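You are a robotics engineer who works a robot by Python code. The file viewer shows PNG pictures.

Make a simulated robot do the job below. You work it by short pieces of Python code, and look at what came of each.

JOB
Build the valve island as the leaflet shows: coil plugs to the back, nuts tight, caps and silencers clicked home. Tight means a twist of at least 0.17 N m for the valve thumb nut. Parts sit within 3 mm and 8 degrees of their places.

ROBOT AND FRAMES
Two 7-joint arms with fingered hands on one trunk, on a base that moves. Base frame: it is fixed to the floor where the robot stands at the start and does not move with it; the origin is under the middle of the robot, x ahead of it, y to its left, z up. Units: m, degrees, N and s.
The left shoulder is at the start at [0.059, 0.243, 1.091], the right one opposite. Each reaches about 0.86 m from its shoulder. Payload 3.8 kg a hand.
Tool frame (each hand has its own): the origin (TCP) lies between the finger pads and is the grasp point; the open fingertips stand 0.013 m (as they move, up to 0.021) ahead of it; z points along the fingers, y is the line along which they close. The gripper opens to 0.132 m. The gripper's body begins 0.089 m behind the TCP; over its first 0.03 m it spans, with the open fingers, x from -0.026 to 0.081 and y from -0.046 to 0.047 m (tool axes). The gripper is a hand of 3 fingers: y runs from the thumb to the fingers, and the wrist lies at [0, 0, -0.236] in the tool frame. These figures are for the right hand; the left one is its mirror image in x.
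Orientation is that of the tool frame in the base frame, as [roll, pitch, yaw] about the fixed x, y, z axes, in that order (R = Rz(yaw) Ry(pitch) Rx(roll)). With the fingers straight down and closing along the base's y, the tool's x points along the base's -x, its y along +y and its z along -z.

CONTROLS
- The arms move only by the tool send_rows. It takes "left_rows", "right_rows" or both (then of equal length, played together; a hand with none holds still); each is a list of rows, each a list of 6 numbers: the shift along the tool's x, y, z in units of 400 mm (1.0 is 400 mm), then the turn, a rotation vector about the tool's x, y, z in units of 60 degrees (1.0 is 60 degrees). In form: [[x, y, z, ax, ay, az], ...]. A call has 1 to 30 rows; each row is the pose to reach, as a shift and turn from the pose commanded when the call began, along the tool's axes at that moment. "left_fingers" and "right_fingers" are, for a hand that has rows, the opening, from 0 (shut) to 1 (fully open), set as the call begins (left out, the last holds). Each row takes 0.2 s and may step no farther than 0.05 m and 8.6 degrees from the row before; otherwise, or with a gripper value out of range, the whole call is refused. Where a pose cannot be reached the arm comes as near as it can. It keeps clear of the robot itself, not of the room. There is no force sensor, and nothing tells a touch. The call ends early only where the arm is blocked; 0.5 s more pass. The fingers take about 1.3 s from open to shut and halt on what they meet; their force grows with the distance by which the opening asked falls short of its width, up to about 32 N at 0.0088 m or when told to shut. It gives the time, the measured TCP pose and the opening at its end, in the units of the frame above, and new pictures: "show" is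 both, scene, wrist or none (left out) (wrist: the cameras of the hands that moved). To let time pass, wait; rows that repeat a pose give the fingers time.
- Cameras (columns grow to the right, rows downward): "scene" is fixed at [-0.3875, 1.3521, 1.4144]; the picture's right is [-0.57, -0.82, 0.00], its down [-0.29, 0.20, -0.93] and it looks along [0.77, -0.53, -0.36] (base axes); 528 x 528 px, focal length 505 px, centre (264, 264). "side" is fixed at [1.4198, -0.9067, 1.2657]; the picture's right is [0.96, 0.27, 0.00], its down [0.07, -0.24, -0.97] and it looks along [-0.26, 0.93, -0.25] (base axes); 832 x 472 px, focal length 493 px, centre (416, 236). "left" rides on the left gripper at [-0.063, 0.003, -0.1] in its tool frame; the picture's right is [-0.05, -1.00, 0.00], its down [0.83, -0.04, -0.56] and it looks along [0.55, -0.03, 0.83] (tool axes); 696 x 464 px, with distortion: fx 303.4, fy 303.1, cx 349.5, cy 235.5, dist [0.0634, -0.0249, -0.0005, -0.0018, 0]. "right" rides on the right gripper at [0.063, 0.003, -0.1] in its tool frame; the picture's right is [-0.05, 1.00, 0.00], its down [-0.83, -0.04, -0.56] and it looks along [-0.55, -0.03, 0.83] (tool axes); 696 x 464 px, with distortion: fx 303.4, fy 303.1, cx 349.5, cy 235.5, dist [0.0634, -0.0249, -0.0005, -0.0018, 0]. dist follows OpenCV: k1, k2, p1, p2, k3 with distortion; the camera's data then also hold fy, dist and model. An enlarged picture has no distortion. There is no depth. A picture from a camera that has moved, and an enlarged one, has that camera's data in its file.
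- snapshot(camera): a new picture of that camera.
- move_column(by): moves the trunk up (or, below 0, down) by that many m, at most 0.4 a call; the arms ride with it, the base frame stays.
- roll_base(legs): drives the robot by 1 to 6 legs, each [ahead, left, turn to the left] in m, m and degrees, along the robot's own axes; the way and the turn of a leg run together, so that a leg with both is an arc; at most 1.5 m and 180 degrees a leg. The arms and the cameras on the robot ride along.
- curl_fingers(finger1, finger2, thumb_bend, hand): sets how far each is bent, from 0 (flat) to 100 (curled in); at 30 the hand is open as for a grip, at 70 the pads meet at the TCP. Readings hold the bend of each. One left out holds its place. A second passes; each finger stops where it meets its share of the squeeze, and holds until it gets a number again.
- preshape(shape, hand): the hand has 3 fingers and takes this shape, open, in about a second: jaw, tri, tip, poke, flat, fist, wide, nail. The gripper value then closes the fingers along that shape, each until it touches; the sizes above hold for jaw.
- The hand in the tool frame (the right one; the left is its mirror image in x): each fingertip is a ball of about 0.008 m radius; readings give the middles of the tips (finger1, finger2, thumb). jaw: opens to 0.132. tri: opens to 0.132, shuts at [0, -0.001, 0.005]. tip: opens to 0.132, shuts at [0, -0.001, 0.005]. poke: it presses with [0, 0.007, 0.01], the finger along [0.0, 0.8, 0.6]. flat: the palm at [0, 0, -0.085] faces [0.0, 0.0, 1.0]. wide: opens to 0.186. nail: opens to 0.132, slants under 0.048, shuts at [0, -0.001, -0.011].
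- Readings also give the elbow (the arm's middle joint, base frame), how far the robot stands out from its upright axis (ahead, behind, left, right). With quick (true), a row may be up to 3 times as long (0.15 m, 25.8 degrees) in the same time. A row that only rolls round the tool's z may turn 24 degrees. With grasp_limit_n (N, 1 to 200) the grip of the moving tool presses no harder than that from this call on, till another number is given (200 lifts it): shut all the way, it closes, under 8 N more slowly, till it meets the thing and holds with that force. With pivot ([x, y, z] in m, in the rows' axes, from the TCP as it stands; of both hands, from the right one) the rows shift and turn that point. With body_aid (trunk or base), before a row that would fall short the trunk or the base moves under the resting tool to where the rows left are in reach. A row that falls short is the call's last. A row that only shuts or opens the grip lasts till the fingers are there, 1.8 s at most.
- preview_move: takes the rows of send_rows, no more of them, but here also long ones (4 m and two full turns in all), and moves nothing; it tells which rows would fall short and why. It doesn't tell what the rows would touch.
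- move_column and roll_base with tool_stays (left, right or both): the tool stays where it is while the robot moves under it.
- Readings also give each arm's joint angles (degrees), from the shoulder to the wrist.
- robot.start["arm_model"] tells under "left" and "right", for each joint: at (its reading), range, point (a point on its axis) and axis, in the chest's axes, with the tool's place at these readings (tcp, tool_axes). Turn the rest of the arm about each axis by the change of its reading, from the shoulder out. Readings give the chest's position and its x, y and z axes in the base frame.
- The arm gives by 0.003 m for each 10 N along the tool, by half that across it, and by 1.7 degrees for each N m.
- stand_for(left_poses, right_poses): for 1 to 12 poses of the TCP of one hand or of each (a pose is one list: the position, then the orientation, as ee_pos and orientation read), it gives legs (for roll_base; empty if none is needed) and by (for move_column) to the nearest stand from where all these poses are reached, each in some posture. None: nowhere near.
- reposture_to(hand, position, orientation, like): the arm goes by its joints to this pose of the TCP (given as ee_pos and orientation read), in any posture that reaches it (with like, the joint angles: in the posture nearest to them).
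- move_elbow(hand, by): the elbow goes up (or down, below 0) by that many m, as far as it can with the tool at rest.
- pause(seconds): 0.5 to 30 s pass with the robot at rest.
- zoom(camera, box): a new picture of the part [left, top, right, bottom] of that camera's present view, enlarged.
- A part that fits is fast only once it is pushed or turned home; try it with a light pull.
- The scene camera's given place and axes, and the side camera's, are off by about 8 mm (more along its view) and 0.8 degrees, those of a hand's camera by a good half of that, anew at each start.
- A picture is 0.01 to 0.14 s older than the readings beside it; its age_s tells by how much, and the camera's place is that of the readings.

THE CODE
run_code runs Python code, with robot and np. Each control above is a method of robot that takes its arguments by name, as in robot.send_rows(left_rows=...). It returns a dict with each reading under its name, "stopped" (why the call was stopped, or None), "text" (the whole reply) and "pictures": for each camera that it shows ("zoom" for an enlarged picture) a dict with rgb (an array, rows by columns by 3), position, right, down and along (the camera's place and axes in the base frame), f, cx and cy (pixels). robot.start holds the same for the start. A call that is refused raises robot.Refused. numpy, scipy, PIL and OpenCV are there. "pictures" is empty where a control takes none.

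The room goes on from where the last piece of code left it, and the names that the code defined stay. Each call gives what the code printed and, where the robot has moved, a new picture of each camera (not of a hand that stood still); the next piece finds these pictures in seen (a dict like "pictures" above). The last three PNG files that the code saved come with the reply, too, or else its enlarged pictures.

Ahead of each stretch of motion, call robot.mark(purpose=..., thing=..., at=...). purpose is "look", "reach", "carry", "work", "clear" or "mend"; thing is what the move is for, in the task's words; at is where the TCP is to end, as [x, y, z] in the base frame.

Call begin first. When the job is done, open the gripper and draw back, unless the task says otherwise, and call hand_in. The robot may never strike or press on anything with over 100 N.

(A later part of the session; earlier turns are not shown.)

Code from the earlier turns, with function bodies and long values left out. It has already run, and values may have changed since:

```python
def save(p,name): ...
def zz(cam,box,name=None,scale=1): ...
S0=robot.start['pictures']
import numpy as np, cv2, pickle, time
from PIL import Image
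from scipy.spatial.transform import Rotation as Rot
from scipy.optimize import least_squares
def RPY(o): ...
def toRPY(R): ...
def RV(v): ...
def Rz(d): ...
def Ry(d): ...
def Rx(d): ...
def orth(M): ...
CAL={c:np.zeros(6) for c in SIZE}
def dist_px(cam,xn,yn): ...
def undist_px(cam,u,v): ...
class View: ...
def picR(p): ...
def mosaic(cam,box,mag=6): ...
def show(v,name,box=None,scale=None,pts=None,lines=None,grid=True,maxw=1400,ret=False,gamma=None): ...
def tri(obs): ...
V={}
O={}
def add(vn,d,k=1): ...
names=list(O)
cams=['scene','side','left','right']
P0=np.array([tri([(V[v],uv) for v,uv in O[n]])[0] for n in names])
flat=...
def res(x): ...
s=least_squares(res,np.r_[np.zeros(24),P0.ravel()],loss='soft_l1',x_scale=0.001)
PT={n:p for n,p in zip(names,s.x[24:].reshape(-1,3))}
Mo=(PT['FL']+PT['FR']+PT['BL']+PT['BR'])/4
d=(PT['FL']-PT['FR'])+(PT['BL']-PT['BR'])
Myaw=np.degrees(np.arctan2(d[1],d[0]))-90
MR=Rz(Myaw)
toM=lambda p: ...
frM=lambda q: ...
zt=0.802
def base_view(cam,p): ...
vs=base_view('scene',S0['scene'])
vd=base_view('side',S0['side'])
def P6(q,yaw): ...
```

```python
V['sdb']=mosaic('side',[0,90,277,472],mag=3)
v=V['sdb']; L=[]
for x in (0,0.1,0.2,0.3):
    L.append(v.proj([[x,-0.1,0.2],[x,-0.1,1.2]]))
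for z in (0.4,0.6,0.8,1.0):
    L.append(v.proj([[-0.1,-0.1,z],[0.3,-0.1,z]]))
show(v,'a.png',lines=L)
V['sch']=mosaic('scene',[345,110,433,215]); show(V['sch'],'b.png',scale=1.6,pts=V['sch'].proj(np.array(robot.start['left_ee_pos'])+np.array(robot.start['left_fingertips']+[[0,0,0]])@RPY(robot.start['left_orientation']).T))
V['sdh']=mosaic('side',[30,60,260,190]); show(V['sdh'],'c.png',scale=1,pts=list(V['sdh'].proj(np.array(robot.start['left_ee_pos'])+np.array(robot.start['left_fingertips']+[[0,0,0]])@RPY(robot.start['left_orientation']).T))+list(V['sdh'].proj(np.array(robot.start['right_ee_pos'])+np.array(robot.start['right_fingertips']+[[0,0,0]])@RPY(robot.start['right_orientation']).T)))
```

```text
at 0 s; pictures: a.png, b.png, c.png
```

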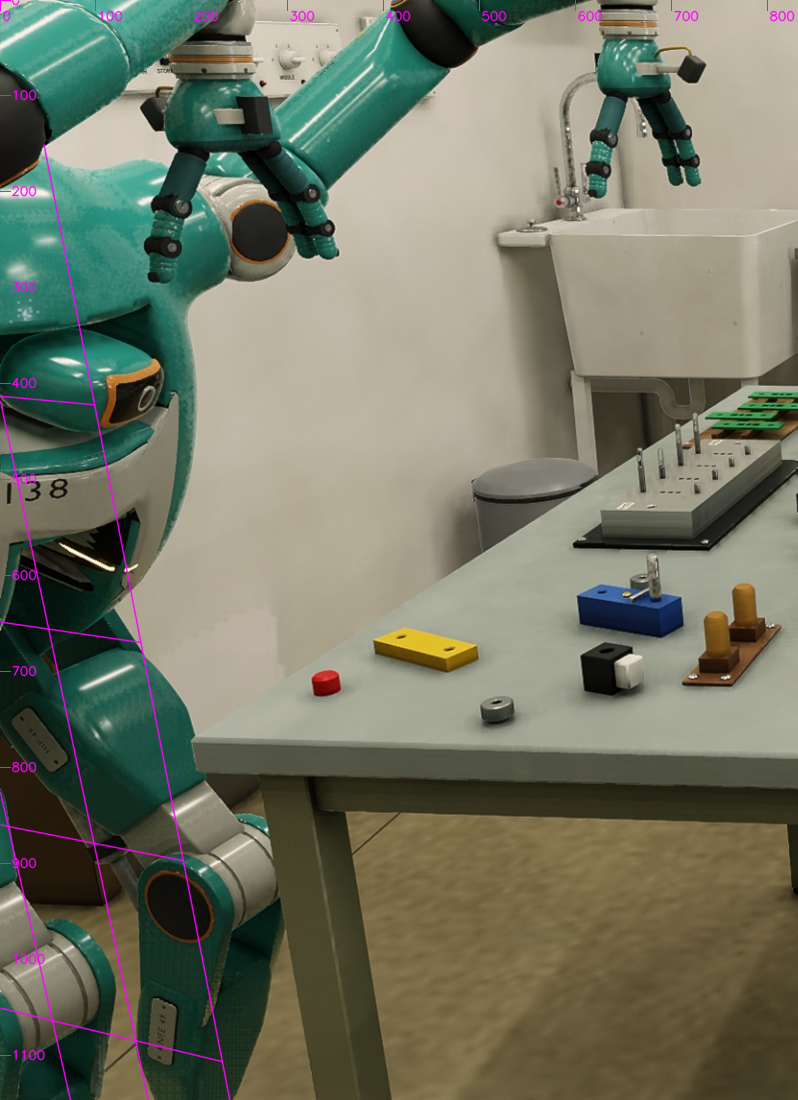

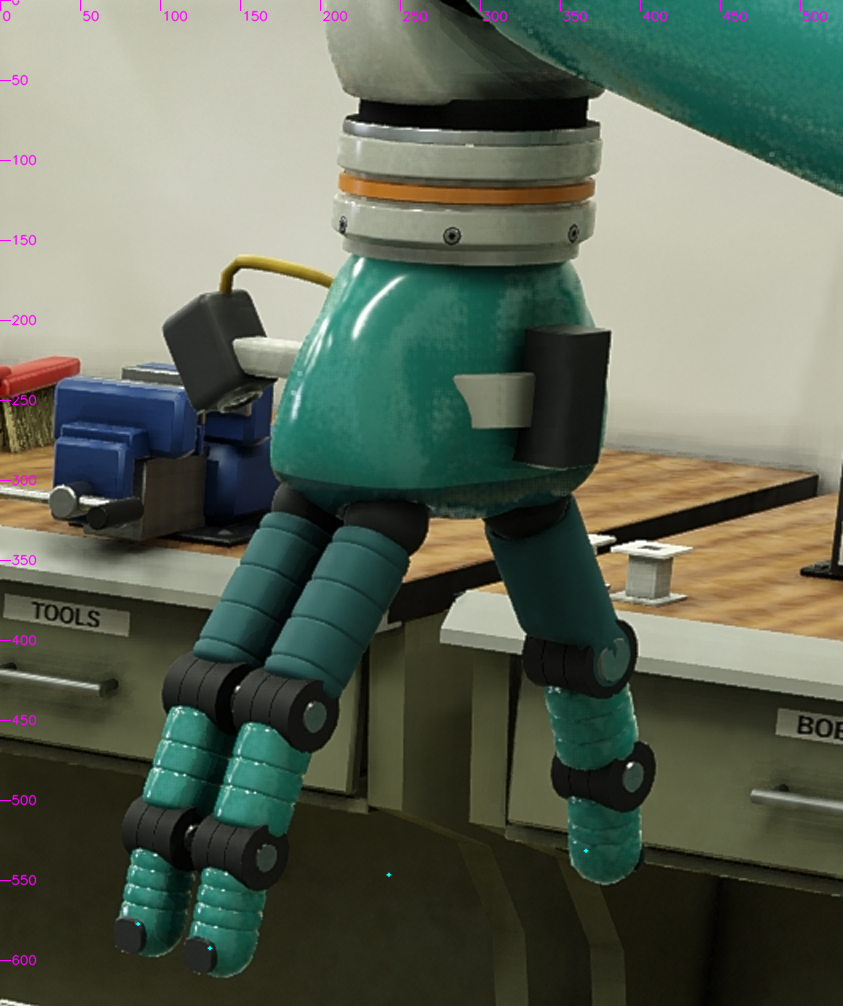

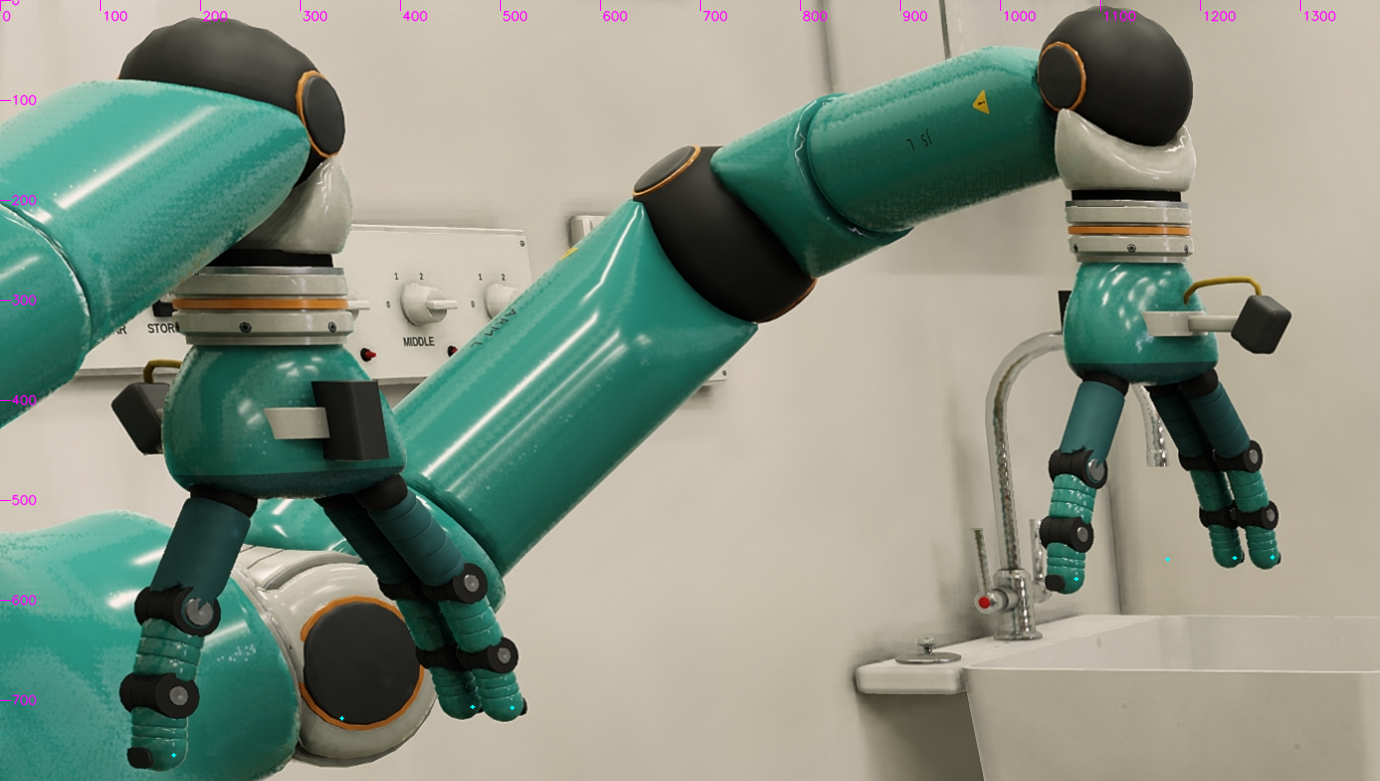

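```python
v=V['sdb']; sc=1100/v.img.shape[0]
def ony(v,uv,y):
    p,d=v.ray(uv); return p+d*(y-p[1])/d[1]
for nm,uv,y in [('sensor',(147,398),0),('whiteband',(120,480),0),('V',(112,572),0),('belly bottom',(75,625),0),('Lknee',(250,860),0.13),('Rknee',(85,960),-0.13),('Lthigh',(150,690),0.12)]:
    print(nm,ony(v,np.array(uv)/sc,y))
AM=robot.start['arm_model']
lib=r'''
def fk(h,q,chest=None,full=False):
    m=AM[h]; R=np.eye(3); t=np.zeros(3); pts=[]; axs=[]
    for i in range(7):
        a=np.array(m['axis'][i]);a/=np.linalg.norm(a);p=np.array(m['point'][i])
        pts.append(R@p+t); axs.append(R@a)
        Ri=RV(a*np.radians(q[i]-m['at'][i])); t=t+R@(p-Ri@p); R=R@Ri
    P=R@np.array(m['tcp'])+t; Rt=R@orth(np.array(m['tool_axes']).T)
    if chest is not None:
        cp,cR=chest; P=cp+cR@P; Rt=cR@Rt; pts=[cp+cR@x for x in pts]; axs=[cR@x for x in axs]
    return (P,Rt,np.array(pts),np.array(axs)) if full else (P,Rt)
def ik(h,P,R,q0,chest,it=60,margin=2):
    rg=np.array(AM[h]['range']); q=np.array(q0,float)
    for k in range(it):
        p,Rt,pts,axs=fk(h,q,chest,True)
        e=np.r_[P-p,0.3*Rot.from_matrix(R@Rt.T).as_rotvec()]
        if np.linalg.norm(e)<2e-5: break
        J=np.r_[np.cross(axs,p-pts).T,0.3*axs.T]
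        w=np.ones(7)
        for _ in range(3):
            Jw=J*w; dq=np.degrees(w*(Jw.T@np.linalg.solve(Jw@Jw.T+1e-4*np.eye(6),e)))
            bad=((q+dq>rg[:,1]-margin)&(q>=rg[:,1]-margin-1e-6))|((q+dq<rg[:,0]+margin)&(q<=rg[:,0]+margin+1e-6))
            if not (bad&(w>0)).any(): break
            w[bad]=0
        s=min(1,15/max(np.abs(dq).max(),1e-9)); q=np.clip(q+dq*s,rg[:,0]+margin,rg[:,1]-margin)
    return q,np.linalg.norm(e)
def chest_of(r): return np.array(r['chest position']),orth(np.array(r['chest axes']).T)
'''
open('lib2.py','w').write(lib); exec(lib)
ch=chest_of(robot.start)
for h in('left','right'):
    P,R,pts,axs=fk(h,robot.start[h+'_joint angles'],ch,True); print(P,toRPY(R)); print(pts)
for L,R in [(None,[P6([0.329,-0.441,-0.02],Myaw+180)]),(None,[P6([0.31,-0.28,-0.01],Myaw+180)])]:
    print(robot.stand_for(right_poses=R)['text'])
```

```text
sensor [ 0.2237 -0.      0.9766]
whiteband [0.1744 0.     0.8983]
V [0.1432 0.     0.8082]
belly bottom [0.084  0.     0.7495]
Lknee [0.0773 0.13   0.4258]
Rknee [ 0.2059 -0.13    0.5047]
Lthigh [-0.005   0.12    0.6178]
[0.4137 0.4447 1.132 ] [-179.9918    0.0281  179.9005]
[[0.0513 0.1735 1.0933]
 [0.0584 0.2421 1.0916]
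 [0.0705 0.3174 1.1511]
 [0.1266 0.485  1.2945]
 [0.2196 0.4881 1.3303]
 [0.4136 0.4447 1.3683]
 [0.4137 0.4447 1.3133]]
[0.2985 0.0543 1.0962] [179.9322   0.0398 179.9863]
[[ 0.0513 -0.1743  1.0933]
 [ 0.0786 -0.2335  1.116 ]
 [ 0.1713 -0.2344  1.1438]
 [ 0.3839 -0.2101  1.2213]
 [ 0.3744 -0.1208  1.2648]
 [ 0.2983  0.054   1.3325]
 [ 0.2983  0.054   1.2775]]
legs: [[0.3, 0.15, 0.0], [0.0, 0.0, 15.0]]
by: 0.0
legs: [[0.3, 0.15, 0.0], [0.0, 0.0, 15.0]]
by: 0.0
at 0 s; pictures: scene, side
```

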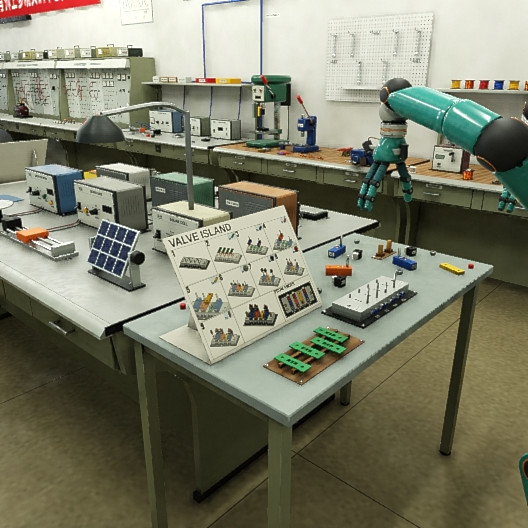

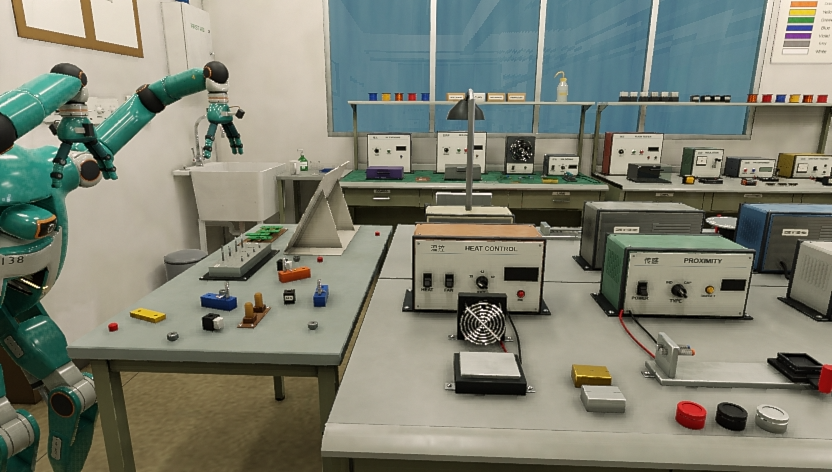

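```python
def tips(r,h): return np.array(r[h+'_ee_pos'])+np.array(r[h+'_fingertips'])@RPY(r[h+'_orientation']).T
def circ_px(v,P,rad,pose=None):
    p,R=v.pose() if pose is None else pose
    d=P-p; D=np.linalg.norm(d); d/=D; a=np.cross(d,[0.3,0.5,0.8]); a/=np.linalg.norm(a); b=np.cross(d,a)
    t=np.linspace(0,2*np.pi,50)[:,None]; rr=rad*np.sqrt(1-rad**2/D**2)
    return v.proj(P-d*rad**2/D+rr*(a*np.cos(t)+b*np.sin(t)),pose)
V['l0a']=mosaic('left',[90,165,200,290],mag=4); V['l0b']=mosaic('left',[470,205,580,280],mag=4)
V['r0a']=mosaic('right',[85,195,200,270],mag=4); V['r0b']=mosaic('right',[490,148,600,260],mag=4)
ims=[]
for k,h in(('l0a','left'),('l0b','left'),('r0a','right'),('r0b','right')):
    im=show(V[k],'',scale=1,lines=[circ_px(V[k],p,0.008) for p in tips(robot.start,h)],ret=True); ims.append(cv2.copyMakeBorder(im,0,700,0,700,0)[:560,:700])
Image.fromarray(np.vstack([np.hstack(ims[:2]),np.hstack(ims[2:])])).save('a.png')
```

```text
at 0 s; pictures: a.png
```

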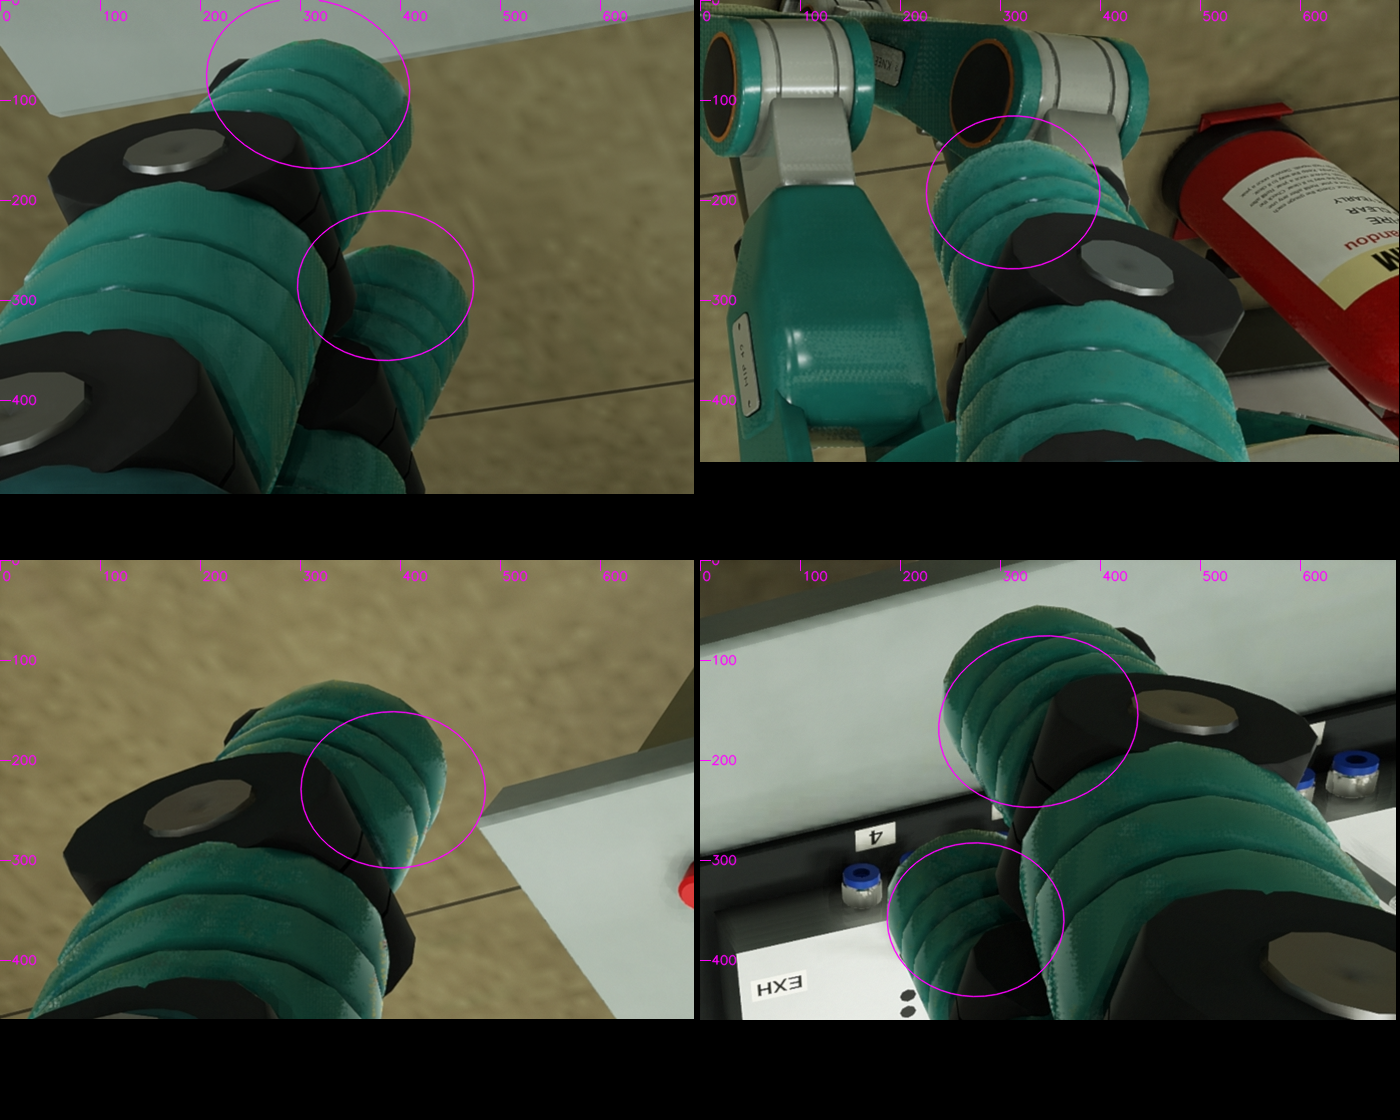

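```python
NT={'right':np.array([[0.012,0.074,0.005],[-0.012,0.074,0.005],[0,-0.075,0.004]]),'left':np.array([[-0.012,0.074,0.005],[0.012,0.074,0.005],[0,-0.075,0.004]])}
MOUNT={}
for h in('left','right'):
    R=RPY(robot.start[h+'_orientation']); p=S0[h]
    print(h,(p['position']-np.array(robot.start[h+'_ee_pos']))@R, (R.T@picR(p)).T)
sil=[('l0a','left',0,[(275,46),(316,39),(360,51),(392,76),(409,110)]),('l0a','left',1,[(360,250),(392,245),(430,255),(455,277),(468,308)]),('l0b','left',2,[(320,141),(280,148),(250,172),(234,205),(360,150)]),
('r0a','right',2,[(333,121),(380,128),(420,152),(443,190),(295,127)]),('r0b','right',0,[(337,45),(295,55),(262,80),(245,115),(380,52)]),('r0b','right',1,[(265,270),(225,279),(198,305),(189,335)])]
cen=[('sch','left',0,np.array((150,924))/1.6),('sch','left',1,np.array((220,945))/1.6),('sch','left',2,np.array((605,851))/1.6),
('sdh','left',2,(1064,578)),('sdh','left',1,(1226,554)),('sdh','left',0,(1265,554)),('sdh','right',2,(158,748)),('sdh','right',0,(458,699)),('sdh','right',1,(501,701))]
# tool pose as implied by the camera's stated place
MP={'left':np.array([-0.063,0.003,-0.1]),'right':np.array([0.063,0.003,-0.1])}
TP={h:(S0[h]['position']-RPY(robot.start[h+'_orientation'])@MP[h],RPY(robot.start[h+'_orientation'])) for h in('left','right')}
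def res2(x,pr=False):
    r=list(res(x)); cal={c:x[6*i:6*i+6] for i,c in enumerate(cams)}
    for vn,h,i,ps in sil:
        v=V[vn]; p,R=v.pose(cal[h]); C=TP[h][0]+TP[h][1]@NT[h][i]; e=[]
        for uv in ps:
            d=R@np.array([(uv[0]-v.cx)/v.f,(uv[1]-v.cy)/v.f,1]); d/=np.linalg.norm(d)
            e.append(np.linalg.norm(np.cross(C-p,d))-0.008)
        r+=list(np.array(e)/0.001)
        if pr: print(vn,i,np.array(e)*1000)
    for vn,h,i,uv in cen:
        v=V[vn]; e=v.proj(TP[h][0]+TP[h][1]@NT[h][i],v.pose(cal[v.cam]))-np.array(uv); r+=list(e/2.5)
        if pr: print(vn,h,i,e)
    return np.array(r)
s=least_squares(res2,s.x,loss='soft_l1',x_scale=0.001); res2(s.x,True)
for i,c in enumerate(cams): CAL[c]=s.x[6*i:6*i+6]; print(c,np.degrees(CAL[c][:3]),CAL[c][3:]*1000)
PT={n:p for n,p in zip(names,s.x[24:].reshape(-1,3))}
Mo=(PT['FL']+PT['FR']+PT['BL']+PT['BR'])/4
d=(PT['FL']-PT['FR'])+(PT['BL']-PT['BR']); Myaw=np.degrees(np.arctan2(d[1],d[0]))-90
MR=Rz(Myaw); print(Mo,Myaw, np.std(res(s.x)))
for n in names: print(n,np.round(toM(PT[n])*1000,1),end=' | ')
```

```text
left [-0.0631  0.0024 -0.1   ] [[-0.0511 -0.9988  0.0006]
 [ 0.8314 -0.0429 -0.5541]
 [ 0.5534 -0.0278  0.8325]]
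right [ 0.0629  0.0037 -0.1023] [[-0.0525  0.9986 -0.0014]
 [-0.8294 -0.0444 -0.5569]
 [-0.5561 -0.0281  0.8306]]
l0a 0 [-0.7016 -0.5098 -0.4681 -0.4153 -0.3608]
l0a 1 [-0.0113  0.1681  0.1238 -0.1384 -0.3576]
l0b 2 [0.6967 0.7447 0.3923 0.1253 0.6254]
r0a 2 [0.3059 0.4446 0.6591 0.8262 0.3805]
r0b 0 [-0.9293 -0.2132  0.2735  0.4268 -1.6182]
r0b 1 [-0.2373  0.3876  0.4474  0.2256]
sch left 0 [-0.2047  0.8064]
sch left 1 [1.9212 0.5293]
sch left 2 [-0.9593 -0.3602]
sdh left 2 [ 1.7699 -0.1505]
sdh left 1 [0.9618 0.9609]
sdh left 0 [0.1755 2.1792]
sdh right 2 [-0.0957 -1.1887]
sdh right 0 [1.829  0.6305]
sdh right 1 [2.9347 0.8604]
scene [ 0.3965  0.3108 -0.1056] [-7.4666  1.3529 11.3517]
side [ 0.0338 -0.0891 -0.3168] [-1.0603 -4.4422  6.8968]
left [ 0.4139  0.4364 -0.1713] [ 4.7991 -2.8042 -3.7558]
right [0.1939 0.1549 0.0231] [4.2044 1.7861 4.5428]
[0.5186 0.3529 0.8353] 12.910295488722824 0.5847153699583472
EL [ -0.1 117.8  -0.1] | BL [ 44.8 132.1  -0.1] | FL [-44.8 131.5   0.1] | FR [ -44.9 -131.8    0. ] | BR [  44.9 -131.8    0. ] | sBL [ 60.5 142.7 -26.5] | sFL [-60.5 142.8 -26.6] | sFR [ -60.3 -142.9  -26.7] | S1 [-27.9  71.8  45.7] | S2 [-28.   23.7  45.7] | S3 [-27.8 -24.1  31.9] | S4 [-27.7 -72.2  45.6] | P1 [28.4 71.3 10.1] | P2 [28.3 23.7  9.9] | P3 [ 28.7 -24.6  10.1] | P4 [ 28.4 -72.7  10.2] | h1f [-8.  71.8 -0. ] | h1m [-0.1 71.8 -0. ] | Gab [-22.2 417.9 -15.4] | Gaf [-78.2 417.8 -15.4] | Gbb [-13.2 354.3 -15.3] | Gbf [-69.2 354.3 -15.4] | Gcb [-35.9 303.1 -15.4] | Gcf [-92.  302.9 -15.3] | Gdb [-10.4 256.7 -15.4] | Gdf [-66.3 256.6 -15.3] | tBL [ -2.5 447.8 -28.9] | tFL [-98.5 447.8 -28.9] | tFR [-98.1 211.6 -28.9] | tBR [ -2.1 211.6 -28.9] | Y1 [ -88.4 -394.5  -21.8] | Y2 [ -36.2 -415.7  -21.8] | BAh [  45.1 -324.2   -7.6] | BAb [  69.9 -332.2   -6.3] |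 BAt [  99.  -340.8   31.7] | BBh [ 304.5 -249.9   -7.7] | BBb [ 307.3 -275.5   -5.9] | BBt [ 311.4 -305.6   32.3] | Oh [ 217.6 -104.5   -7.7] | Ob [ 197.6 -121.2   -6.5] | Ot [ 174.8 -140.1   31.9] | CA [ 107.2 -451.    -3.6] | CB [ 232.5 -294.2   -3.6] | CC [137.9 -45.4  -3.5] | NA [  49.6 -257.6  -20. ] | NB [  51.8 -509.1  -19.9] | NC [ 326.9 -438.8  -20. ] | ND [155.  42. -20.] | KA [-100.8 -469.9  -20.5] | SA [ 179.9 -419.    14.4] | SB [ 180.  -359.3   14.6] | ER [   0.3 -118.     0. ] | sBR [  60.6 -143.2  -26. ] | KC [367.9 381.9 -20.5] |
at 0 s; pictures: none, as the robot has not moved
```

```python
lib=r'''
# ---- edge-model fitting. local geometry in mm; a curve = (P,T,vis,tag)
def _line(a,b,n,vis,tag,m=0.08):
    a=np.array(a,float);b=np.array(b,float);t=np.linspace(m,1-m,n)[:,None]
    return (a+(b-a)*t,np.tile((b-a)/np.linalg.norm(b-a),(n,1)),np.full(n,bool(vis)),tag)
def g_box(c,x0,x1,y0,y1,z0,z1,tag,which='tvb',step=3.,nn=None):
    out=[]; fx0=c[0]<x0;fx1=c[0]>x1;fy0=c[1]<y0;fy1=c[1]>y1;ft=c[2]>z1
    nx,ny,nz=nn
    if 't' in which:
        out+=[_line((x0,y0,z1),(x1,y0,z1),nx,ft or fy0,tag+'t'),_line((x0,y1,z1),(x1,y1,z1),nx,ft or fy1,tag+'t'),_line((x0,y0,z1),(x0,y1,z1),ny,ft or fx0,tag+'t'),_line((x1,y0,z1),(x1,y1,z1),ny,ft or fx1,tag+'t')]
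    if 'b' in which:
        out+=[_line((x0,y0,z0),(x1,y0,z0),nx,fy0,tag+'b'),_line((x0,y1,z0),(x1,y1,z0),nx,fy1,tag+'b'),_line((x0,y0,z0),(x0,y1,z0),ny,fx0,tag+'b'),_line((x1,y0,z0),(x1,y1,z0),ny,fx1,tag+'b')]
    if 'v' in which:
        for x,fx in((x0,fx0),(x1,fx1)):
            for y,fy in((y0,fy0),(y1,fy1)): out.append(_line((x,y,z0),(x,y,z1),nz,fx or fy,tag+'v',0.15))
    return out
def g_circ(c,x,y,z,r,tag,n=24,half=None):
    t=(np.arange(n)+0.5)*2*np.pi/n; N=np.stack([np.cos(t),np.sin(t),0*t],1); P=np.array([x,y,z])+r*N
    vis=np.full(n,c[2]>z); s=((c-P)*N).sum(1)/np.linalg.norm((c-P)[:,:2],axis=1)
    if half=='near': vis=s>0.2
    if half=='far': vis=vis&(s<-0.2)
    return [(P,np.stack([-np.sin(t),np.cos(t),0*t],1),vis,tag)]
def g_cyl(c,x,y,z0,z1,r,tag,n=8):
    d=c[:2]-[x,y];D=np.linalg.norm(d);a=np.arctan2(d[1],d[0]);b=np.arccos(min(r/D,1));out=[]
    for s in(1,-1):
        px,py=x+r*np.cos(a+s*b),y+r*np.sin(a+s*b); out.append(_line((px,py,z0),(px,py,z1),n,D>r*1.5,tag))
    return out
DIM=dict(mL=264,mW=90,pitch=48,hp=56,exh=118,exr=5,portr=2.4,portd=8,sr=3,sh=46,sh3=32,str_=2.2,ph=10,pr=3,
 gL=84,gW=24,gT=3,ghr=4.2, vL=84,vW=24,vH=24,vhr=4,vsx=28,vsr=4,vsh=40, yL=84,yW=24,yH=10,yhr=4,
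 cL=24,cW=24,cH=28,chr=5.5,cpL=12,cpW=16,cp0=5,cp1=23,nr=10,nH=12,nhr=3.8,nb=0,kr=8,kH=12,kc=2,ktr=6,zr=7,zH=32)
VK=lambda D:[1.5*D['pitch'],0.5*D['pitch'],-0.5*D['pitch'],-1.5*D['pitch']]
def m_man(c,D,o):
    out=g_box(c,-D['mW']/2,D['mW']/2,-D['mL']/2,D['mL']/2,-26,0,'m','tv',nn=(24,70,6))
    for s in(1,-1): out+=g_circ(c,0,s*D['exh'],0,D['exr'],'exh')
    for k,v in enumerate(VK(D)):
        h=D['sh3'] if k==2 else D['sh']
        if k not in o.get('covered',()):
            for u in(-1,0,1): out+=g_circ(c,u*D['portd'],v,0,D['portr'],'port',16)
            out+=g_cyl(c,D['hp']/2,v,1,D['ph']-3,D['pr'],'pin',4)
        if k not in o.get('nut',()):
            z0=o.get('z0',{}).get(k,0)
            out+=g_cyl(c,-D['hp']/2,v,z0+1,h-2,D['sr'],'stud',12)
            if c[2]-h>0.8*np.hypot(c[0]+28,c[1]-v): out+=g_circ(c,-D['hp']/2,v,h,D['str_'],'studtop',16)
    return out
def m_gas(c,D,o):
    out=g_box(c,-D['gL']/2,D['gL']/2,-D['gW']/2,D['gW']/2,0,D['gT'],'g','tb',nn=(28,10,2))
    for s in(1,-1): out+=g_circ(c,s*D['hp']/2,0,D['gT'],D['ghr'],'gh')
    return out
def m_val(c,D,o):
    out=g_box(c,-D['vL']/2,D['vL']/2,-D['vW']/2,D['vW']/2,0,D['vH'],'v',nn=(28,10,8))
    if not o.get('nut'): out+=g_circ(c,-D['hp']/2,0,D['vH'],D['vhr'],'vh')
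    if not o.get('coil'): out+=g_cyl(c,D['vsx'],0,D['vH']+2,D['vH']+D['vsh']-3,D['vsr'],'stem',14)
    return out
def m_pla(c,D,o):
    out=g_box(c,-D['yL']/2,D['yL']/2,-D['yW']/2,D['yW']/2,0,D['yH'],'y',nn=(28,10,4))
    for s in(1,-1): out+=g_circ(c,s*D['hp']/2,0,D['yH'],D['yhr'],'yh')
    return out
def m_coil(c,D,o):
    out=g_box(c,-D['cL']/2,D['cL']/2,-D['cW']/2,D['cW']/2,0,D['cH'],'c',nn=(10,10,10))
    out+=g_circ(c,0,0,D['cH'],D['chr'],'ch')
    if o.get('plug',True): out+=g_box(c,D['cL']/2,D['cL']/2+D['cpL'],-D['cpW']/2,D['cpW']/2,D['cp0'],D['cp1'],'cp',nn=(5,6,6))
    return out
def m_nut(c,D,o):
    return g_circ(c,0,0,D['nH'],D['nr'],'nt',40)+g_circ(c,0,0,D['nH'],D['nhr'],'nh',24)+g_cyl(c,0,0,D['nb']+1,D['nH']-1,D['nr'],'ns',6)+g_circ(c,0,0,D['nb'],D['nr'],'nb',40,'near')
def m_cap(c,D,o):
    return g_circ(c,0,0,D['kH']-D['kc'],D['kr'],'kt',32,'near')+g_circ(c,0,0,D['kH'],D['ktr'],'ktt',32)+g_cyl(c,0,0,0.5,D['kH']-D['kc']-0.5,D['kr'],'ks',6)+g_circ(c,0,0,0,D['kr'],'kb',32,'near')
MODEL=dict(man=m_man,gas=m_gas,val=m_val,pla=m_pla,coil=m_coil,nut=m_nut,cap=m_cap)
def solids(ob,D):
    k=ob.kind
    if k=='gas': return [(-D['gL']/2,D['gL']/2,-D['gW']/2,D['gW']/2,0,D['gT'])]
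    if k=='val': return [(-D['vL']/2,D['vL']/2,-D['vW']/2,D['vW']/2,0,D['vH']),(D['vsx']-3.3,D['vsx']+3.3,-3.3,3.3,D['vH'],D['vH']+D['vsh'])]
    if k=='pla': return [(-D['yL']/2,D['yL']/2,-D['yW']/2,D['yW']/2,0,D['yH'])]
    if k=='coil': return [(-D['cL']/2,D['cL']/2,-D['cW']/2,D['cW']/2,0,D['cH']),(D['cL']/2,D['cL']/2+D['cpL'],-D['cpW']/2,D['cpW']/2,D['cp0'],D['cp1'])]
    if k=='man': return [(-45,45,-132,132,-26,0)]
    return []
class Ob:
    def __init__(s,kind,p,yaw=0,R=None,**o):
        s.kind=kind;s.p=np.array(p,float);s.R=Rz(yaw) if R is None else np.array(R);s.o=o
    @property
    def yaw(s): return np.degrees(np.arctan2(s.R[1,0],s.R[0,0]))
    def w(s,q): return s.p+np.asarray(q,float)@s.R.T/1000
    def l(s,P): return (np.asarray(P)-s.p)@s.R*1000
    def copy(s): return Ob(s.kind,s.p.copy(),R=s.R.copy(),**dict(s.o))
    def moved(s,d): # d: world shift (m) , world rotvec
        return Ob(s.kind,s.p+d[:3],R=RV(d[3:6])@s.R,**s.o)
    def curves(s,campos,D=None):
        cs=MODEL[s.kind](s.l(campos),D or DIM,s.o); skip=s.o.get('skip',())
        P=np.vstack([c[0] for c in cs]);T=np.vstack([c[1] for c in cs]);vis=np.concatenate([c[2]&(c[3] not in skip) for c in cs]);tag=np.concatenate([[c[3]]*len(c[0]) for c in cs])
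        return s.w(P),T@s.R.T,vis,tag
def occluded(campos,P,obs,caps=(),D=None,eps=0.4):
    occ=np.zeros(len(P),bool)
    for ob in obs:
        c=ob.l(campos);Q=ob.l(P);d=Q-c
        for b in solids(ob,D or DIM):
            lo=np.array(b[0::2])+eps;hi=np.array(b[1::2])-eps
            with np.errstate(divide='ignore',invalid='ignore'):
                t0=(lo-c)/d;t1=(hi-c)/d
            tn=np.minimum(t0,t1).max(1);tf=np.maximum(t0,t1).min(1)
            occ|=(tn<tf)&(tn<1)&(tf>0)
    for a,b,r in caps:
        for t in np.linspace(0,1,max(2,int(np.linalg.norm(b-a)/0.003))):
            C=a+(b-a)*t; d=P-campos; s=np.clip(((C-campos)*d).sum(1)/(d*d).sum(1),0,1)
            occ|=np.linalg.norm(campos+d*s[:,None]-C,axis=1)<r
    return occ
def prep(v):
    if not hasattr(v,'fl'):
        v.fl=cv2.GaussianBlur(np.sqrt(v.img.astype(np.float32)+4)*16,(0,0),1.0)
    return v.fl
def search(v,uv,tn,rad,minG=2.0,near=0.5):
    im=prep(v); n=np.stack([-tn[:,1],tn[:,0]],1); s=np.arange(-rad-1,rad+1.01,0.5); prof=0
    for a in(-2,-1,0,1,2):
        xy=(uv[:,None,:]+a*tn[:,None,:]+s[None,:,None]*n[:,None,:]).astype(np.float32)
        prof=prof+cv2.remap(im,xy[...,0],xy[...,1],cv2.INTER_LINEAR,borderMode=cv2.BORDER_REPLICATE)/5
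    g=np.linalg.norm(prof[:,2:]-prof[:,:-2],axis=2); ss=s[1:-1]
    loc=np.zeros_like(g,bool); loc[:,1:-1]=(g[:,1:-1]>=g[:,:-2])&(g[:,1:-1]>=g[:,2:])
    sc=np.where(loc,np.sqrt(g)*np.exp(-near*(ss/rad)**2*2),0); i=np.clip(sc.argmax(1),1,len(ss)-2); I=np.arange(len(i))
    a,b,c=g[I,i-1],g[I,i],g[I,i+1]; off=ss[i]+0.5*np.clip(0.5*(a-c)/np.minimum(a-2*b+c,-1e-6),-1,1)
    return uv+off[:,None]*n,n,(b>minG)&(sc.max(1)>0),b
def match(v,ob,rad,occl=(),D=None,pose=None):
    pose=pose or v.pose(); P,T,vis,tag=ob.curves(pose[0],D)
    front=((P-pose[0])@pose[1])[:,2]>0.02
    uv=v.proj(P,pose); t2=v.proj(P+T*1e-4,pose)-uv; tl=np.linalg.norm(t2,axis=1); t2/=tl[:,None]+1e-12
    h,w=v.img.shape[:2]; ok=vis&front&(uv[:,0]>rad+4)&(uv[:,0]<w-rad-4)&(uv[:,1]>rad+4)&(uv[:,1]<h-rad-4)
    ok&=~occluded(pose[0],P,[ob]+[o for o in occl if o is not ob],getattr(v,'caps',()),D)
    if hasattr(v,'valid'):
        if not hasattr(v,'vd'): v.vd=cv2.erode(v.valid.astype(np.uint8),np.ones((13,13),np.uint8))>0
        ii=np.where(ok)[0]; ok[ii]&=v.vd[uv[ii,1].astype(int),uv[ii,0].astype(int)]
    idx=np.where(ok)[0]
    if len(idx)==0: return idx,np.zeros((0,2)),np.zeros((0,2)),tag[idx]
    q,n,good,g=search(v,uv[idx],t2[idx],rad)
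    return idx[good],q[good],n[good],tag[idx[good]]
def fit(obs,views,dof='xyzw',dims=(),radii=(12,8,5,3,2),occl=(),viewdof=(),prior=None,verbose=True,sig=0.7,caldof=()):
    """obs: list of Ob (moved in place); dof: str or list per object from x y z, a b (tilts), w (yaw)"""
    if isinstance(dof,str): dof=[dof]*len(obs)
    IX={'x':0,'y':1,'z':2,'a':3,'b':4,'w':5}
    for rad in radii:
        M=[(vi,oi)+match(v,ob,rad,list(occl)+list(obs)) for vi,v in enumerate(views) for oi,ob in enumerate(obs)]
        M=[m for m in M if len(m[2])]
        keys=[('o',oi,IX[c]) for oi in range(len(obs)) for c in dof[oi]]+[('d',d,0) for d in dims]+[('v',vi,j) for vi in viewdof for j in range(6)]+[('c',c,j) for c in caldof for j in range(6)]
        def one(m,od=None,D=None,vd=None,cd=None):
            v=views[m[0]];ob=obs[m[1]]
            if od is not None: ob=ob.moved(od)
            pose=v.pose() if (vd is None and cd is None) else v.pose(cal=None if cd is None else CAL[v.cam]+cd,d=None if vd is None else v.d+vd)
            P=ob.curves(pose[0],D)[0][m[2]]
            return ((v.proj(P,pose)-m[3])*m[4]).sum(1)
        r0=[one(m) for m in M]; J=[]
        for m,r in zip(M,r0):
            Jm=np.zeros((len(r),len(keys)))
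            for j,k in enumerate(keys):
                e=np.zeros(6)
                if k[0]=='o' and k[1]==m[1]: e[k[2]]=1e-5; Jm[:,j]=(one(m,od=e)-r)/1e-5
                elif k[0]=='d': D=dict(DIM);D[k[1]]+=0.01; Jm[:,j]=(one(m,D=D)-r)/0.01
                elif k[0]=='v' and k[1]==m[0]: e[k[2]]=1e-5; Jm[:,j]=(one(m,vd=e)-r)/1e-5
                elif k[0]=='c' and k[1]==views[m[0]].cam: e[k[2]]=1e-5; Jm[:,j]=(one(m,cd=e)-r)/1e-5
            J.append(Jm)
        if not J: print('no matches'); return None
        J=np.vstack(J);r=np.concatenate(r0)
        damp=np.array([1/1.5 if k[0]=='d' else ((1/0.004 if k[2]<3 else 1/0.06) if k[0]=='o' else (1/0.02 if k[2]<3 else 1/0.004)) for k in keys])
        x=np.zeros(len(keys))
        for it in range(12):
            e=r+J@x; c=max(sig,rad*0.35*0.8**it); w=1/(1+(e/c)**2)**(1 if it<6 else 2)
            A=(J*w[:,None]).T@J/sig**2+np.diag(damp**2); x=-np.linalg.solve(A,(J*w[:,None]).T@r/sig**2)
        od=np.zeros((len(obs),6))
        for k,xx in zip(keys,x):
            if k[0]=='o': od[k[1],k[2]]=xx
            elif k[0]=='d': DIM[k[1]]+=xx
            elif k[0]=='v': views[k[1]].d[k[2]]+=xx
            else: CAL[k[1]]=CAL[k[1]].copy(); CAL[k[1]][k[2]]+=xx
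        for ob,d in zip(obs,od):
            o2=ob.moved(d); ob.p=o2.p; ob.R=o2.R
    e=r+J@x; sd=np.sqrt(np.diag(np.linalg.inv(A))) if len(keys) else []
    out=dict(n=len(e),inl=float(np.mean(np.abs(e)<1.2)),med=float(np.median(np.abs(e))),M=M,e=e,sd=dict(zip(keys,sd)))
    if verbose: print('fit n',len(e),'inl %.2f med %.2f'%(out['inl'],out['med']),{d:round(DIM[d],2) for d in dims})
    return out
def overlay(v,obs,name='',box=None,pad=40,occl=(),scale=None,ret=False,maxw=1400,gamma=None,extra=None):
    pose=v.pose(); pts=[]
    for ob in obs:
        P,T,vis,tag=ob.curves(pose[0]); vis=vis&~occluded(pose[0],P,list(obs)+list(occl),getattr(v,'caps',()))&(((P-pose[0])@pose[1])[:,2]>0.02); pts+=list(v.proj(P[vis]))
    pts=np.array(pts)
    if box is None: box=[pts[:,0].min()-pad,pts[:,1].min()-pad,pts[:,0].max()+pad,pts[:,1].max()+pad]
    return show(v,name,box=box,pts=pts,scale=scale,ret=ret,maxw=maxw,gamma=gamma,lines=extra)
def sheet(ims,name,cols=2,cell=(700,520)):
    rows=[]
    cs=[]
    for im in ims:
        k=min(cell[0]/im.shape[1],cell[1]/im.shape[0]); 
        if k<1: im=cv2.resize(im,None,fx=k,fy=k,interpolation=cv2.INTER_AREA)
        c=np.zeros((cell[1],cell[0],3),np.uint8); im=im[:cell[1],:cell[0]]; c[:im.shape[0],:im.shape[1]]=im; cs.append(c)
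    while len(cs)%cols: cs.append(np.zeros_like(cs[0]))
    Image.fromarray(np.vstack([np.hstack(cs[i:i+cols]) for i in range(0,len(cs),cols)])).save(name)
'''
open('lib3.py','w').write(lib); exec(lib)
def ang(a,b): d=b-a; return np.degrees(np.arctan2(d[1],d[0]))
OB={'M':Ob('man',Mo,Myaw)}
for g in 'abcd':
    f,b=PT['G%sf'%g],PT['G%sb'%g]; OB['G'+g]=Ob('gas',(f+b)/2-[0,0,0.003],ang(f,b))
ZT=Mo[2]-0.032
for n in('BA','BB','O'):
    h,t=PT[n+'h'],PT[n+'t']; y=ang(h,t); OB[n]=Ob('val',np.r_[h[:2]+0.028*Rz(y)[:2,0],ZT],y)
OB['Y']=Ob('pla',np.r_[(PT['Y1']+PT['Y2'])[:2]/2,ZT],ang(PT['Y1'],PT['Y2']))
ims=[overlay(V[k],[OB[n]],ret=True,maxw=700) for n,k in(('BA','sc0'),('BA','r0'),('Y','sd0'),('Y','r0'),('Gd','l0'),('Gd','sc0'))]
sheet(ims,'a.png')
```

```text
at 0 s; pictures: a.png
```

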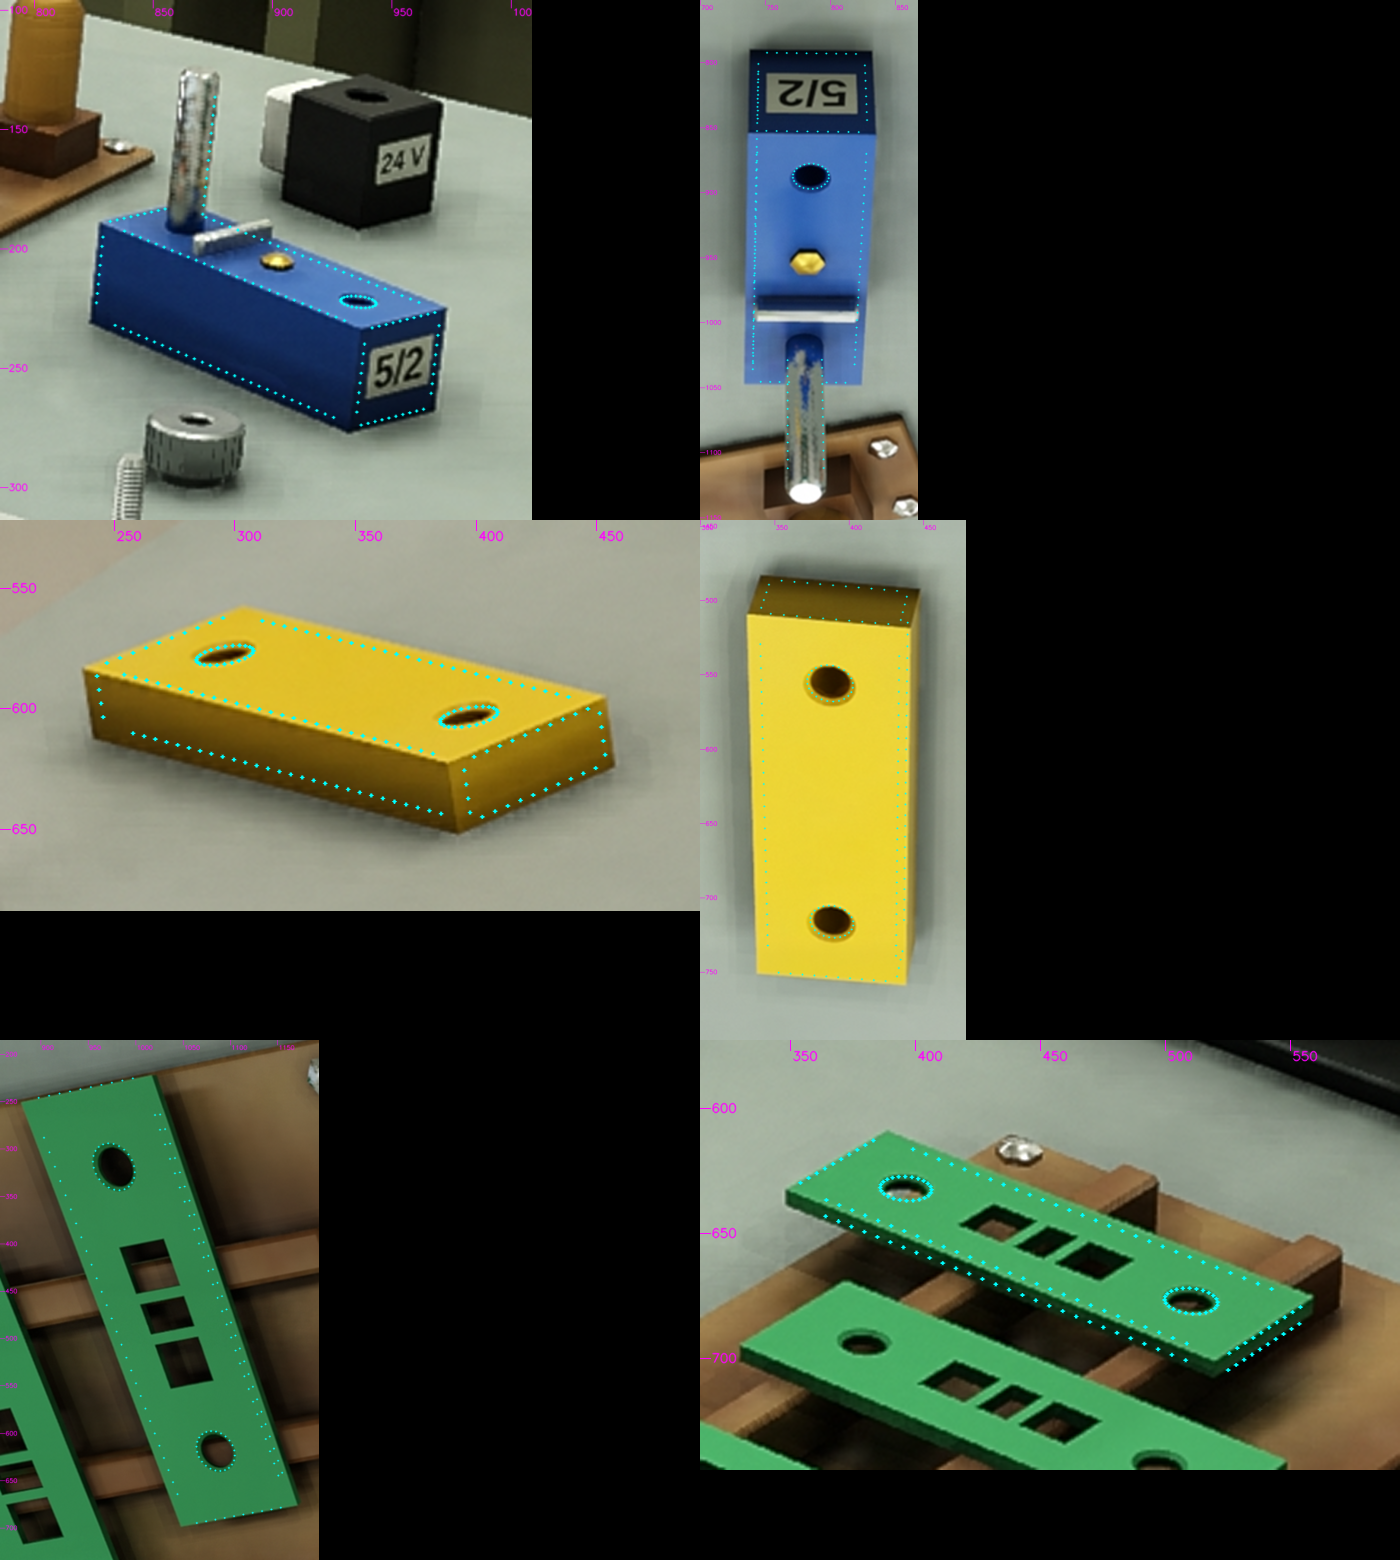

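```python
DIM.update(gW=27.5,vW=28,yW=28,ghr=4.4,vhr=4.4,yhr=4.4)
V4=[V['sc0'],V['sd0'],V['r0'],V['l0']]
# mask the right hand's fingers in r0
Tp,Tr=TP['right']
V['r0'].caps=[(Tp+Tr@np.array([x,0.074,0.005]),Tp+Tr@np.array([x,0.062,-0.04]),0.013) for x in(0.012,-0.012)]+[(Tp+Tr@np.array([x,0.062,-0.04]),Tp+Tr@np.array([x,0.03,-0.085]),0.016) for x in(0.012,-0.012)]
fit([OB['M']],V4,'xyzw',dims=['mL','mW','pitch','hp','exh','exr','portr','portd','sr','sh','sh3','str_','pr'],radii=(5,4,3,2,2))
fit([OB['G'+g] for g in 'abcd'],V4,'xyzw',dims=['gL','gW','gT','ghr'],radii=(5,4,3,2,2))
fit([OB[n] for n in('BA','BB','O')],V4,'xyzw',dims=['vL','vW','vH','vhr','vsx','vsr'],radii=(5,4,3,2,2))
fit([OB['Y']],V4,'xyzw',dims=['yL','yW','yH','yhr'],radii=(5,4,3,2,2))
for n,o in OB.items(): print(n,np.round(toM(o.p)*1000,1),round(o.yaw-Myaw,1))
OB['CA']=Ob('coil',np.r_[PT['CA'][:2],ZT],-2+0); OB['CB']=Ob('coil',np.r_[PT['CB'][:2],ZT],105); OB['CC']=Ob('coil',np.r_[PT['CC'][:2],ZT],-15)
for n in('NA','NB','NC','ND'): OB[n]=Ob('nut',np.r_[PT[n][:2],ZT])
PT['KB']=V['sd0'].onz((1380,256),PT['KA'][2])
for n in('KA','KB','KC'): OB[n]=Ob('cap',np.r_[PT[n][:2],ZT])
ims=[overlay(V[k],[OB[n]],ret=True,maxw=460,pad=20,gamma=0.6) for n,k in(('CA','sc0'),('CA','sd0'),('CA','r0'),('CB','sc0'),('CB','sd0'),('CB','r0'),('CC','sc0'),('CC','sd0'),('NB','sd0'),('NB','sc0'),('KA','sd0'),('KA','r0'))]
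sheet(ims,'a.png',cols=3,cell=(460,400))
```

```text
fit n 1505 inl 0.97 med 0.22 {'mL': np.float64(263.89), 'mW': np.float64(89.93), 'pitch': np.float64(47.95), 'hp': np.float64(55.82), 'exh': np.float64(118.36), 'exr': np.float64(4.95), 'portr': np.float64(2.73), 'portd': np.float64(7.97), 'sr': np.float64(2.91), 'sh': np.float64(45.3), 'sh3': np.float64(31.27), 'str_': np.float64(1.97), 'pr': np.float64(2.92)}
fit n 1847 inl 0.95 med 0.24 {'gL': np.float64(84.05), 'gW': np.float64(28.18), 'gT': np.float64(2.94), 'ghr': np.float64(4.2)}
fit n 1499 inl 0.94 med 0.27 {'vL': np.float64(83.69), 'vW': np.float64(27.93), 'vH': np.float64(25.78), 'vhr': np.float64(4.01), 'vsx': np.float64(27.88), 'vsr': np.float64(4.42)}
fit n 512 inl 0.93 med 0.26 {'yL': np.float64(83.14), 'yW': np.float64(28.07), 'yH': np.float64(11.7), 'yhr': np.float64(3.46)}
M [-0.  -0.1  0.3] 0.1
Ga [-50.5 417.9 -18. ] 0.0
Gb [-41.5 354.3 -18. ] 0.0
Gc [-64.2 302.9 -18. ] -0.0
Gd [-38.5 256.5 -18. ] -0.0
BA [  71.7 -332.6  -33.3] -17.2
BB [ 307.8 -277.6  -33.1] -83.1
O [ 196.1 -122.4  -33.3] -140.1
Y [ -62.6 -405.   -33.4] -22.2
at 0 s; pictures: a.png
```

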